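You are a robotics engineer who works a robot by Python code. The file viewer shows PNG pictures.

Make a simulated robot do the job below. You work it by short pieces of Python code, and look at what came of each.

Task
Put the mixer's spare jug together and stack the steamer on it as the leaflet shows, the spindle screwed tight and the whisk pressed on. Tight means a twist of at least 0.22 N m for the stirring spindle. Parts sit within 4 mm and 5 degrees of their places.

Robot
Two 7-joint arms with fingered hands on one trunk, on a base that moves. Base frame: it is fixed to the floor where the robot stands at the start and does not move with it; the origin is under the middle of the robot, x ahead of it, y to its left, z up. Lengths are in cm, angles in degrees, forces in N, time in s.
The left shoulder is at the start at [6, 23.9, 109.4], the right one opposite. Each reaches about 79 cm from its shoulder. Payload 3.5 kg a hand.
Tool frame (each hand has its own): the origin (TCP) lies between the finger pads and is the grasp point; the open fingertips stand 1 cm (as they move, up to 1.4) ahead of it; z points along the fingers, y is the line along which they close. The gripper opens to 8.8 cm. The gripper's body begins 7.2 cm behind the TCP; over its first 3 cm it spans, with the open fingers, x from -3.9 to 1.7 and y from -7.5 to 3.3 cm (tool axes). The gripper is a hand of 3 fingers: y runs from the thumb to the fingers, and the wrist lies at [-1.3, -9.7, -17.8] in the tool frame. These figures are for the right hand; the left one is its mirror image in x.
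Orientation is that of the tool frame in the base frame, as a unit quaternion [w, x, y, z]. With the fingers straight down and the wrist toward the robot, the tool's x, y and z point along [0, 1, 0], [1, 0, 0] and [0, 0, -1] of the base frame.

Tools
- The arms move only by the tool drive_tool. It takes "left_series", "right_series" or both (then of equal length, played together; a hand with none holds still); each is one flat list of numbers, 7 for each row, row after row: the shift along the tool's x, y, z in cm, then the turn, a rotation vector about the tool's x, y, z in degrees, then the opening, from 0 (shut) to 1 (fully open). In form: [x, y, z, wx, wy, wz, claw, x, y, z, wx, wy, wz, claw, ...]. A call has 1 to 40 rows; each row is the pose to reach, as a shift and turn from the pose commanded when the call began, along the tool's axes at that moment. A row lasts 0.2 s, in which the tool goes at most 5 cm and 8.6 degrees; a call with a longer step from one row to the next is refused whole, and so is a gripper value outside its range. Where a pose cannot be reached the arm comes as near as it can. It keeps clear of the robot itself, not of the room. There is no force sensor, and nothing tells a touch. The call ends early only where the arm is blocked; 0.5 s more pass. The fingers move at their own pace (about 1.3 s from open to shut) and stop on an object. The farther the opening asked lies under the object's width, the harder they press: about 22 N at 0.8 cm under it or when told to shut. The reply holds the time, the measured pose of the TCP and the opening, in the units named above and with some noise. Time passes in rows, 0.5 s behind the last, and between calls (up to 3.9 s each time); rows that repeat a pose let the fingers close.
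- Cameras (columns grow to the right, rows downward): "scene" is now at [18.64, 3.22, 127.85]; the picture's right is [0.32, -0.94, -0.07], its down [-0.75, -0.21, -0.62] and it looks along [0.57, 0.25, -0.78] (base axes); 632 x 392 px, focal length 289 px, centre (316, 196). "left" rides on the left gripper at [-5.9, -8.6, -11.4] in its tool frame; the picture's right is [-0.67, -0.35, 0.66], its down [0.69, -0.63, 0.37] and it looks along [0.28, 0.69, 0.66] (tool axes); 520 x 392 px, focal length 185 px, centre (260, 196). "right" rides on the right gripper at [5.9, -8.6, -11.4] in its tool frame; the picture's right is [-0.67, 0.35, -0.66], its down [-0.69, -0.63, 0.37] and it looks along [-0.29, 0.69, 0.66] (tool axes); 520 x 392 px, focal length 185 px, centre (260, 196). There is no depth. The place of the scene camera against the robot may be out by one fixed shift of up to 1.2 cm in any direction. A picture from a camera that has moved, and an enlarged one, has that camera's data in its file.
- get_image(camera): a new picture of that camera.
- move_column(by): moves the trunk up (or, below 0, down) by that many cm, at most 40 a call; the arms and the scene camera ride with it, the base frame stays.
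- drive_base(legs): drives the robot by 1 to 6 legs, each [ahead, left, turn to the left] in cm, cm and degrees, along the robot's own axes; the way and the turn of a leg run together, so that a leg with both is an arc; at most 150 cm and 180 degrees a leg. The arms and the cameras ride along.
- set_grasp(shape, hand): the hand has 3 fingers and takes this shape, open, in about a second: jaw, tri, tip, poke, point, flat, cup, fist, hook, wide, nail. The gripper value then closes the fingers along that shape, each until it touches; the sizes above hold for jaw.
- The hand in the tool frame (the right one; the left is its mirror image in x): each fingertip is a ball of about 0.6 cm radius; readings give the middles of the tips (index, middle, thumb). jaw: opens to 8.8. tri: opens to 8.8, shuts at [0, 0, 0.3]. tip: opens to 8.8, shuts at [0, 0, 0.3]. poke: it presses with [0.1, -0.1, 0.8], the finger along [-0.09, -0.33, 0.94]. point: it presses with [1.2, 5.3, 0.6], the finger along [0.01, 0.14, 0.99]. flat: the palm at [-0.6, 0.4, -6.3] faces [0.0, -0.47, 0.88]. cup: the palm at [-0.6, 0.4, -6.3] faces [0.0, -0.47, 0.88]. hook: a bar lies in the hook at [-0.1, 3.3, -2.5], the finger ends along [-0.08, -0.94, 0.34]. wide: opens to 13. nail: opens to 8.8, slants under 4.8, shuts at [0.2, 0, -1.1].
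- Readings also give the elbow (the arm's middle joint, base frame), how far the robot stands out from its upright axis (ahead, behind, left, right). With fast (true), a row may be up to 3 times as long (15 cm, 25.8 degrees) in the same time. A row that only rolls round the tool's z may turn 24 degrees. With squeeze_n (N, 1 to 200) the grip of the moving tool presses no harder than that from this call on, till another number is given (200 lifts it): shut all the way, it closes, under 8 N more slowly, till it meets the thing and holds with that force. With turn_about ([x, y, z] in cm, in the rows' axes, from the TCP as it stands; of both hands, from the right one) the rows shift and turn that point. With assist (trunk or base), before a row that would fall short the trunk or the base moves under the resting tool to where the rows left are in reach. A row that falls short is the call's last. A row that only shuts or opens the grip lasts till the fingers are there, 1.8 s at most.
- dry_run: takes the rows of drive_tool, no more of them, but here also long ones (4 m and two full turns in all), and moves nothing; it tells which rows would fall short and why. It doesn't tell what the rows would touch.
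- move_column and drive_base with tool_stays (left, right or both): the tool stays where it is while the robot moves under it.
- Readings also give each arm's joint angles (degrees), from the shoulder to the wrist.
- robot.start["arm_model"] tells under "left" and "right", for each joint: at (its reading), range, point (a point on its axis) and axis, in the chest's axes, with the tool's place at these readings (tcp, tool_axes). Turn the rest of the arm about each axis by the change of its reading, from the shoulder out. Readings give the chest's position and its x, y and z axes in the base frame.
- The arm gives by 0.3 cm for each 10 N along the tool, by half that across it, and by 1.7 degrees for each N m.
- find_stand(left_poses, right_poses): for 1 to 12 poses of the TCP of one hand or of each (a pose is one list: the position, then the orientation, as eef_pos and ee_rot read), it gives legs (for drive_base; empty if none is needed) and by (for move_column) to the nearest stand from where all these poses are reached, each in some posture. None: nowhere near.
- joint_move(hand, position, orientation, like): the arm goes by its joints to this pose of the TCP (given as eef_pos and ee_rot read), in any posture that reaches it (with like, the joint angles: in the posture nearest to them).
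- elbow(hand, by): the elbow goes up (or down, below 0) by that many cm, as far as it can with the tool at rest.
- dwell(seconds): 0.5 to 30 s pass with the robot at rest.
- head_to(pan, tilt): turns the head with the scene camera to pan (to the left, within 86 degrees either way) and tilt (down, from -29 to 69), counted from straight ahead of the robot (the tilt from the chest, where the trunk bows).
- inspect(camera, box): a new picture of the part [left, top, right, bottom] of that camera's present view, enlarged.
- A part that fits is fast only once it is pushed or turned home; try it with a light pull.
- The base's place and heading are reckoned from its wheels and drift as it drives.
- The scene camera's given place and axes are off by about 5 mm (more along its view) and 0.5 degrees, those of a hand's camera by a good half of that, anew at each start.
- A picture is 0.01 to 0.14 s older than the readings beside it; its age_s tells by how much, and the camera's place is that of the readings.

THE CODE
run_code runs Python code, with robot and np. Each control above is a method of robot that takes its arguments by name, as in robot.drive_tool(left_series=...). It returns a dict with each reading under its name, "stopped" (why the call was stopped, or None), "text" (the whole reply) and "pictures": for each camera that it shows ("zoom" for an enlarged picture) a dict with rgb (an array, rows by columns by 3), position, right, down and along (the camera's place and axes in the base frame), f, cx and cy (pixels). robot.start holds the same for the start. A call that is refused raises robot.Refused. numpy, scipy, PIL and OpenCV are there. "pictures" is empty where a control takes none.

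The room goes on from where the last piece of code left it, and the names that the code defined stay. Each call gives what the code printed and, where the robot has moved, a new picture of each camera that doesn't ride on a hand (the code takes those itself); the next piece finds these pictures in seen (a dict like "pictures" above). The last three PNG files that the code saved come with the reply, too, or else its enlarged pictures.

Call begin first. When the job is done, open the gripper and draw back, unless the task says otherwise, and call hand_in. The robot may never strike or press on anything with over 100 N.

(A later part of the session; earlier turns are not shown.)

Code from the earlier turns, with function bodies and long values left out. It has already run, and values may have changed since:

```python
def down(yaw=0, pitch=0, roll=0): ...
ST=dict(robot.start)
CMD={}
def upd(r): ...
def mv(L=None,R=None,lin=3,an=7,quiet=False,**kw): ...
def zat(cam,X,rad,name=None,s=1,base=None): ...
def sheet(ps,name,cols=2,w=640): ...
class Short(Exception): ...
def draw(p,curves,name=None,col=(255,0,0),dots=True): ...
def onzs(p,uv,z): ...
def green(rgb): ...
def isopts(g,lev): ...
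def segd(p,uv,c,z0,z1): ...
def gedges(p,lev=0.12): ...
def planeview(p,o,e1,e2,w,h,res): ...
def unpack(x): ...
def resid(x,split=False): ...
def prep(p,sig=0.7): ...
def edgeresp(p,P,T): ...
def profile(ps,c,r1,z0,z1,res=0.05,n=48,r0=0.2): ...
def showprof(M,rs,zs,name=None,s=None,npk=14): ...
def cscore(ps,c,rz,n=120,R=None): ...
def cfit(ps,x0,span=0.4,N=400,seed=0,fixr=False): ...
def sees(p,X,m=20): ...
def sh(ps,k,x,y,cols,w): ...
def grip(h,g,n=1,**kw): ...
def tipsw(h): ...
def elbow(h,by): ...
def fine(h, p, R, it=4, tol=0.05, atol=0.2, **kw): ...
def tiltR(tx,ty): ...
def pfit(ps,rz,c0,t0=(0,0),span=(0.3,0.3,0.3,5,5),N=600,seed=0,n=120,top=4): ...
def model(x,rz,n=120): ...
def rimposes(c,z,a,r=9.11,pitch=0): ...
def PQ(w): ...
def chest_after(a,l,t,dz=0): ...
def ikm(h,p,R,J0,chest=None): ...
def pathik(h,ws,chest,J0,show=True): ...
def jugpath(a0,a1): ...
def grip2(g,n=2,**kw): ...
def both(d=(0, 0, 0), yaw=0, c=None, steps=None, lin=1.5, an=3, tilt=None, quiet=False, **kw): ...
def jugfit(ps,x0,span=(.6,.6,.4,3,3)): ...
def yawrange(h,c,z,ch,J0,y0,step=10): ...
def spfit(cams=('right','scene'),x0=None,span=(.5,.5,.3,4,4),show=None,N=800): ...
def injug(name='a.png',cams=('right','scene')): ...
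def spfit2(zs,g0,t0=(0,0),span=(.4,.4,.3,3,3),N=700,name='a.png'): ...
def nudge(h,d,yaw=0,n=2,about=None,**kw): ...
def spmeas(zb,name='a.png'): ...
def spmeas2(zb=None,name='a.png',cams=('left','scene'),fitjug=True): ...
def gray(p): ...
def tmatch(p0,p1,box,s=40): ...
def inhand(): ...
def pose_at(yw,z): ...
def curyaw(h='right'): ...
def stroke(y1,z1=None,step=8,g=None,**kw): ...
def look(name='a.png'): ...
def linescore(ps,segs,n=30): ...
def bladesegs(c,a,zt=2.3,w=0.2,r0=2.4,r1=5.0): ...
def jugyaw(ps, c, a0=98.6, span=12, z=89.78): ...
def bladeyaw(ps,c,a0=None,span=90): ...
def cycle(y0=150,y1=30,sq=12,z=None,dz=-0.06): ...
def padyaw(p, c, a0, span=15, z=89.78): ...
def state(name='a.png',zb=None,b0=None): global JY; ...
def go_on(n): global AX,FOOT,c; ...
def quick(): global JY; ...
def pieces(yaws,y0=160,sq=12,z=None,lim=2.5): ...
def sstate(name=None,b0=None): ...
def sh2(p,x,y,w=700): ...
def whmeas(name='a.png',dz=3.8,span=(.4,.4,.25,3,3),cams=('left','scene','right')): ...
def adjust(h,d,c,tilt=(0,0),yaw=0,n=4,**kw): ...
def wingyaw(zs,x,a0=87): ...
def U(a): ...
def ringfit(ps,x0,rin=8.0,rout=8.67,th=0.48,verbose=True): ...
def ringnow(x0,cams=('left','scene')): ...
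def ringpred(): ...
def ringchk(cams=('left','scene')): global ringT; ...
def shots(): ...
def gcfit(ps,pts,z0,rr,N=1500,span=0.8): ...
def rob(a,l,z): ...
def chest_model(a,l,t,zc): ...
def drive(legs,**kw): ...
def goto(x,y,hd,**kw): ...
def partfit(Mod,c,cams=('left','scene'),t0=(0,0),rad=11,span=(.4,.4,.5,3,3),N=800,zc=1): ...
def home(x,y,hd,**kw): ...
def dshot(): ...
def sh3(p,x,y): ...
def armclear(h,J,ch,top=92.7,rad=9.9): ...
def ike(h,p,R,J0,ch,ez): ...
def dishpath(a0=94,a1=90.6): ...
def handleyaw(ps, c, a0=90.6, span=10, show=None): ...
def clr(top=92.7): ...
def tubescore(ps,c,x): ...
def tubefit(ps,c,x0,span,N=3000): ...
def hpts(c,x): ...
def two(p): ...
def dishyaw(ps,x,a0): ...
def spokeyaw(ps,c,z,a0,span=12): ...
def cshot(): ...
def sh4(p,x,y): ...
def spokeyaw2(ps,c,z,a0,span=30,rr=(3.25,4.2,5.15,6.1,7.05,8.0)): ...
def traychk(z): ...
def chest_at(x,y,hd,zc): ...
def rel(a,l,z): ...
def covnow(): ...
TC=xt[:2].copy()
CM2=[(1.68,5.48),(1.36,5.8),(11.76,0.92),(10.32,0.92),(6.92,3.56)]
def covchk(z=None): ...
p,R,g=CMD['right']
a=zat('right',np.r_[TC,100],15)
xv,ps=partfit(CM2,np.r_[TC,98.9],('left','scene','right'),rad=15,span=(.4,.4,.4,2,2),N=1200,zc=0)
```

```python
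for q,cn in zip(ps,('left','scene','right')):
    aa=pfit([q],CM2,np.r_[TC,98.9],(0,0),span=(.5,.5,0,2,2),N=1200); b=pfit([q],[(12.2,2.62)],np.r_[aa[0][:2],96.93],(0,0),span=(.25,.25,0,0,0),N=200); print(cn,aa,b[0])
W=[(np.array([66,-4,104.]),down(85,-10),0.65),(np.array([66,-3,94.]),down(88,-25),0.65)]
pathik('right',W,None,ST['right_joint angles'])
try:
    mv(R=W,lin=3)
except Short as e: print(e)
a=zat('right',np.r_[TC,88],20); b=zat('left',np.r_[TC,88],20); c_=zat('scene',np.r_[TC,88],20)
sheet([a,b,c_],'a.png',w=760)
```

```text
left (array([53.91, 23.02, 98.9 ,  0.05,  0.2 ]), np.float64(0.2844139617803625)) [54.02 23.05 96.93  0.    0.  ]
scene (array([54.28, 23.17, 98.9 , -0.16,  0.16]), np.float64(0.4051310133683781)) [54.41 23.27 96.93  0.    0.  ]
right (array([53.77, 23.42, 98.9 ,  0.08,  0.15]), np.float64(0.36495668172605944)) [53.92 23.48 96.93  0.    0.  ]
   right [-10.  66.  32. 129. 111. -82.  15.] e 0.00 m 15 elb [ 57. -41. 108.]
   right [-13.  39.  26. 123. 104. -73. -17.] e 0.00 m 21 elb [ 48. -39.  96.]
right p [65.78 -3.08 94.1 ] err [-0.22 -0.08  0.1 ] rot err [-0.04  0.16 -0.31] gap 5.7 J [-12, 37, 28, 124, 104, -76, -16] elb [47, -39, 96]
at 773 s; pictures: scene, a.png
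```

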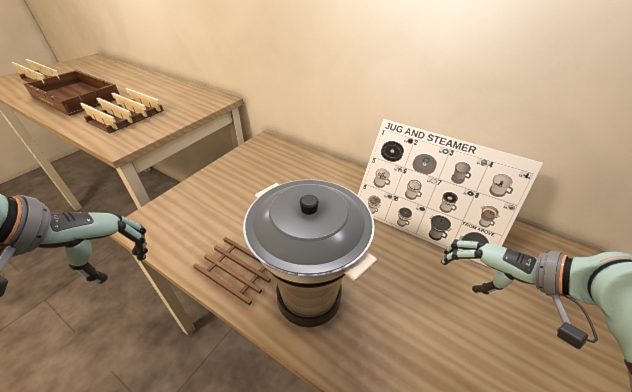

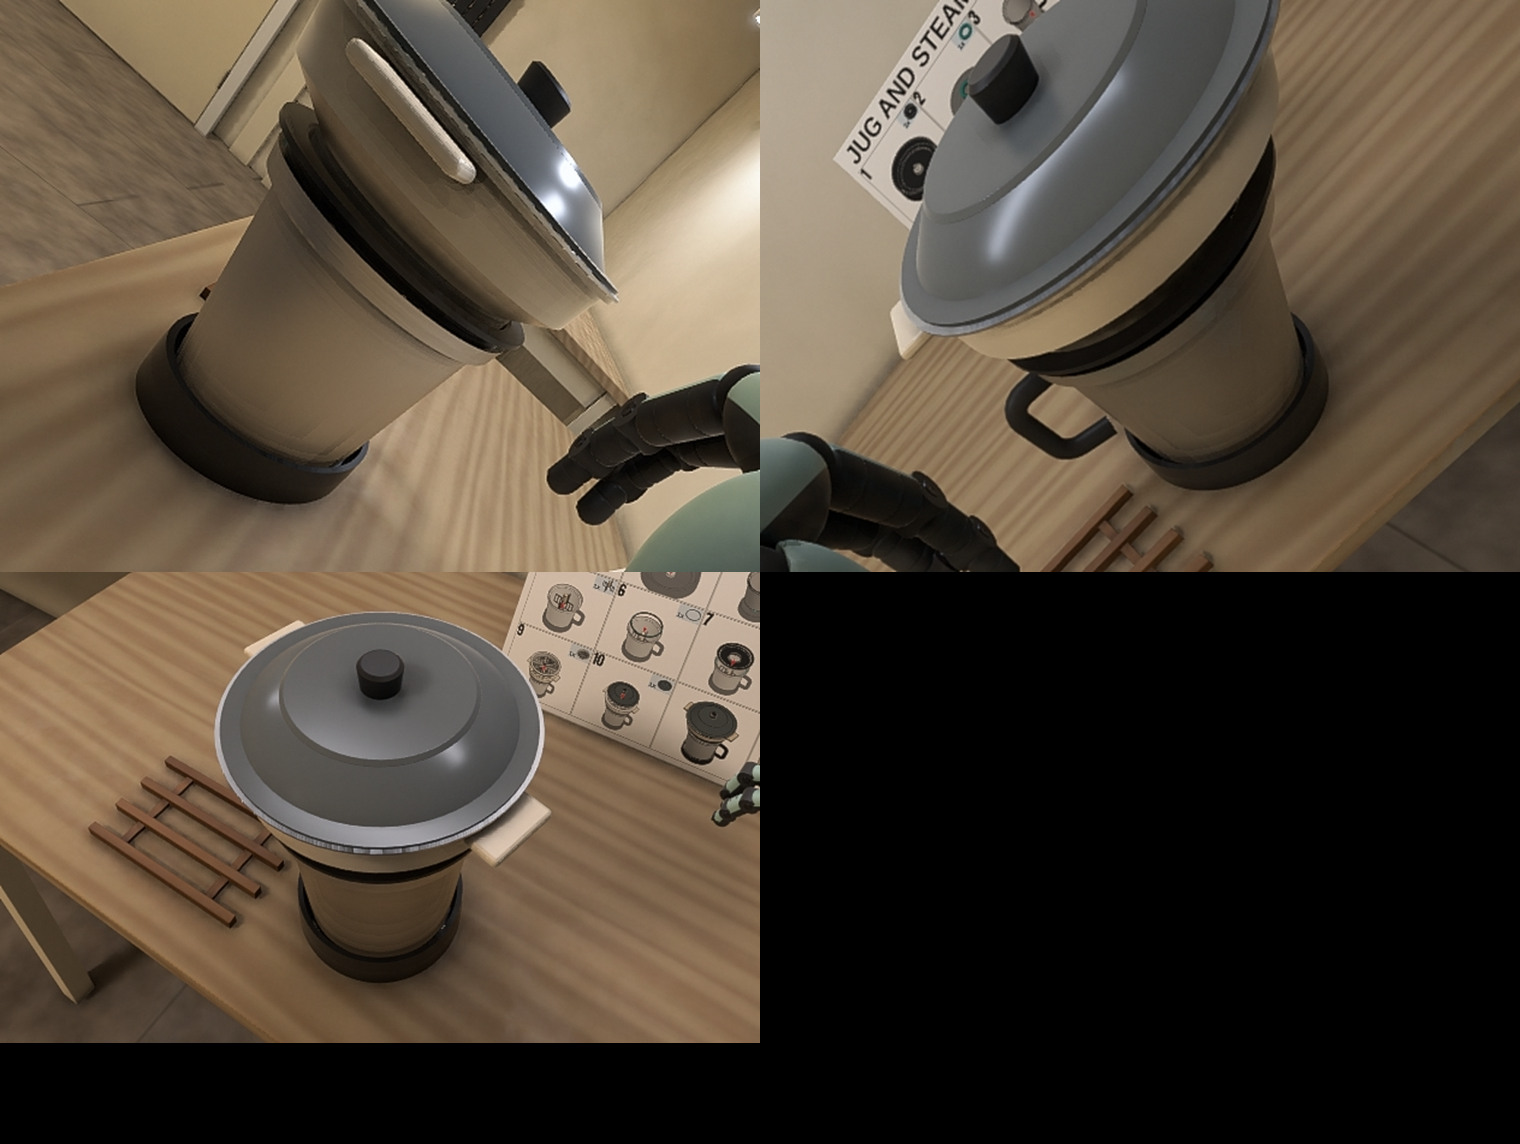

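```python
mv(R=[(np.array([67,-8,104.]),down(80,-10),1.0)],L=[(np.array([20,38,108.]),down(25),1.0)],lin=3)
drive([[-6,4,0]])
upd(robot.dwell(seconds=3))
upd(robot.head_to(pan=-18,tilt=34))
c_=zat('scene',np.r_[TC,90],20)
aa=pfit([c_],CM2,np.r_[TC,98.9],(0,0),span=(.6,.6,0,2,2),N=1200); print(aa)
sheet([c_],'a.png',cols=1,w=900)
```

```text
left p [ 19.92  37.97 108.01] err [-0.08 -0.03  0.01] rot err [-0.04  0.16  0.07] gap 8.21 J [-16, 128, 22, 127, 111, -37, 36] elb [-16, 27, 136]
right p [ 66.93  -8.25 104.34] err [-0.07 -0.25  0.34] rot err [-0.09 -0.04 -0.03] gap 8.73 J [-18, 63, 43, 130, 114, -85, 15] elb [54, -44, 107]
[] [8.2, -12.29, 51.9]
(array([54.2 , 23.16, 98.9 , -0.14,  0.28]), np.float64(0.36434902296669874))
at 781 s; pictures: scene, a.png
```

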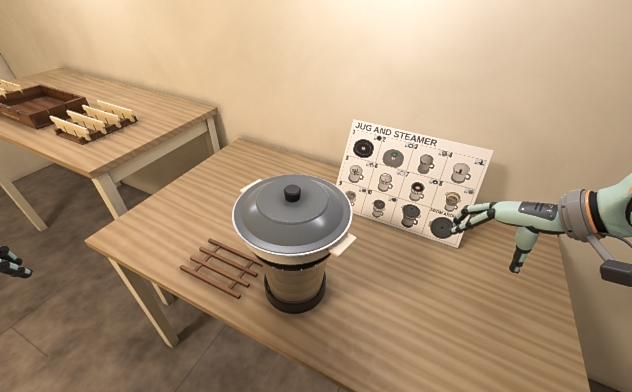

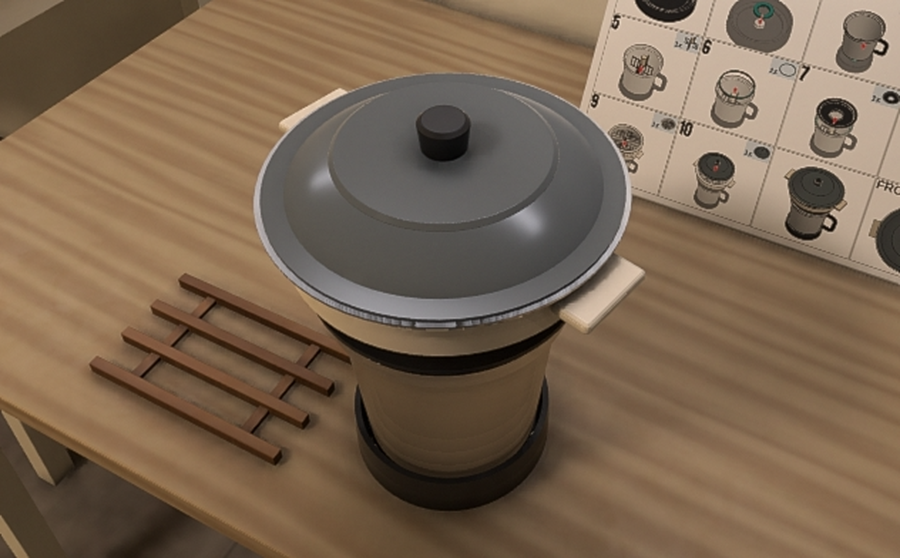

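Request:
hand_in()

```text
Handed in.
```

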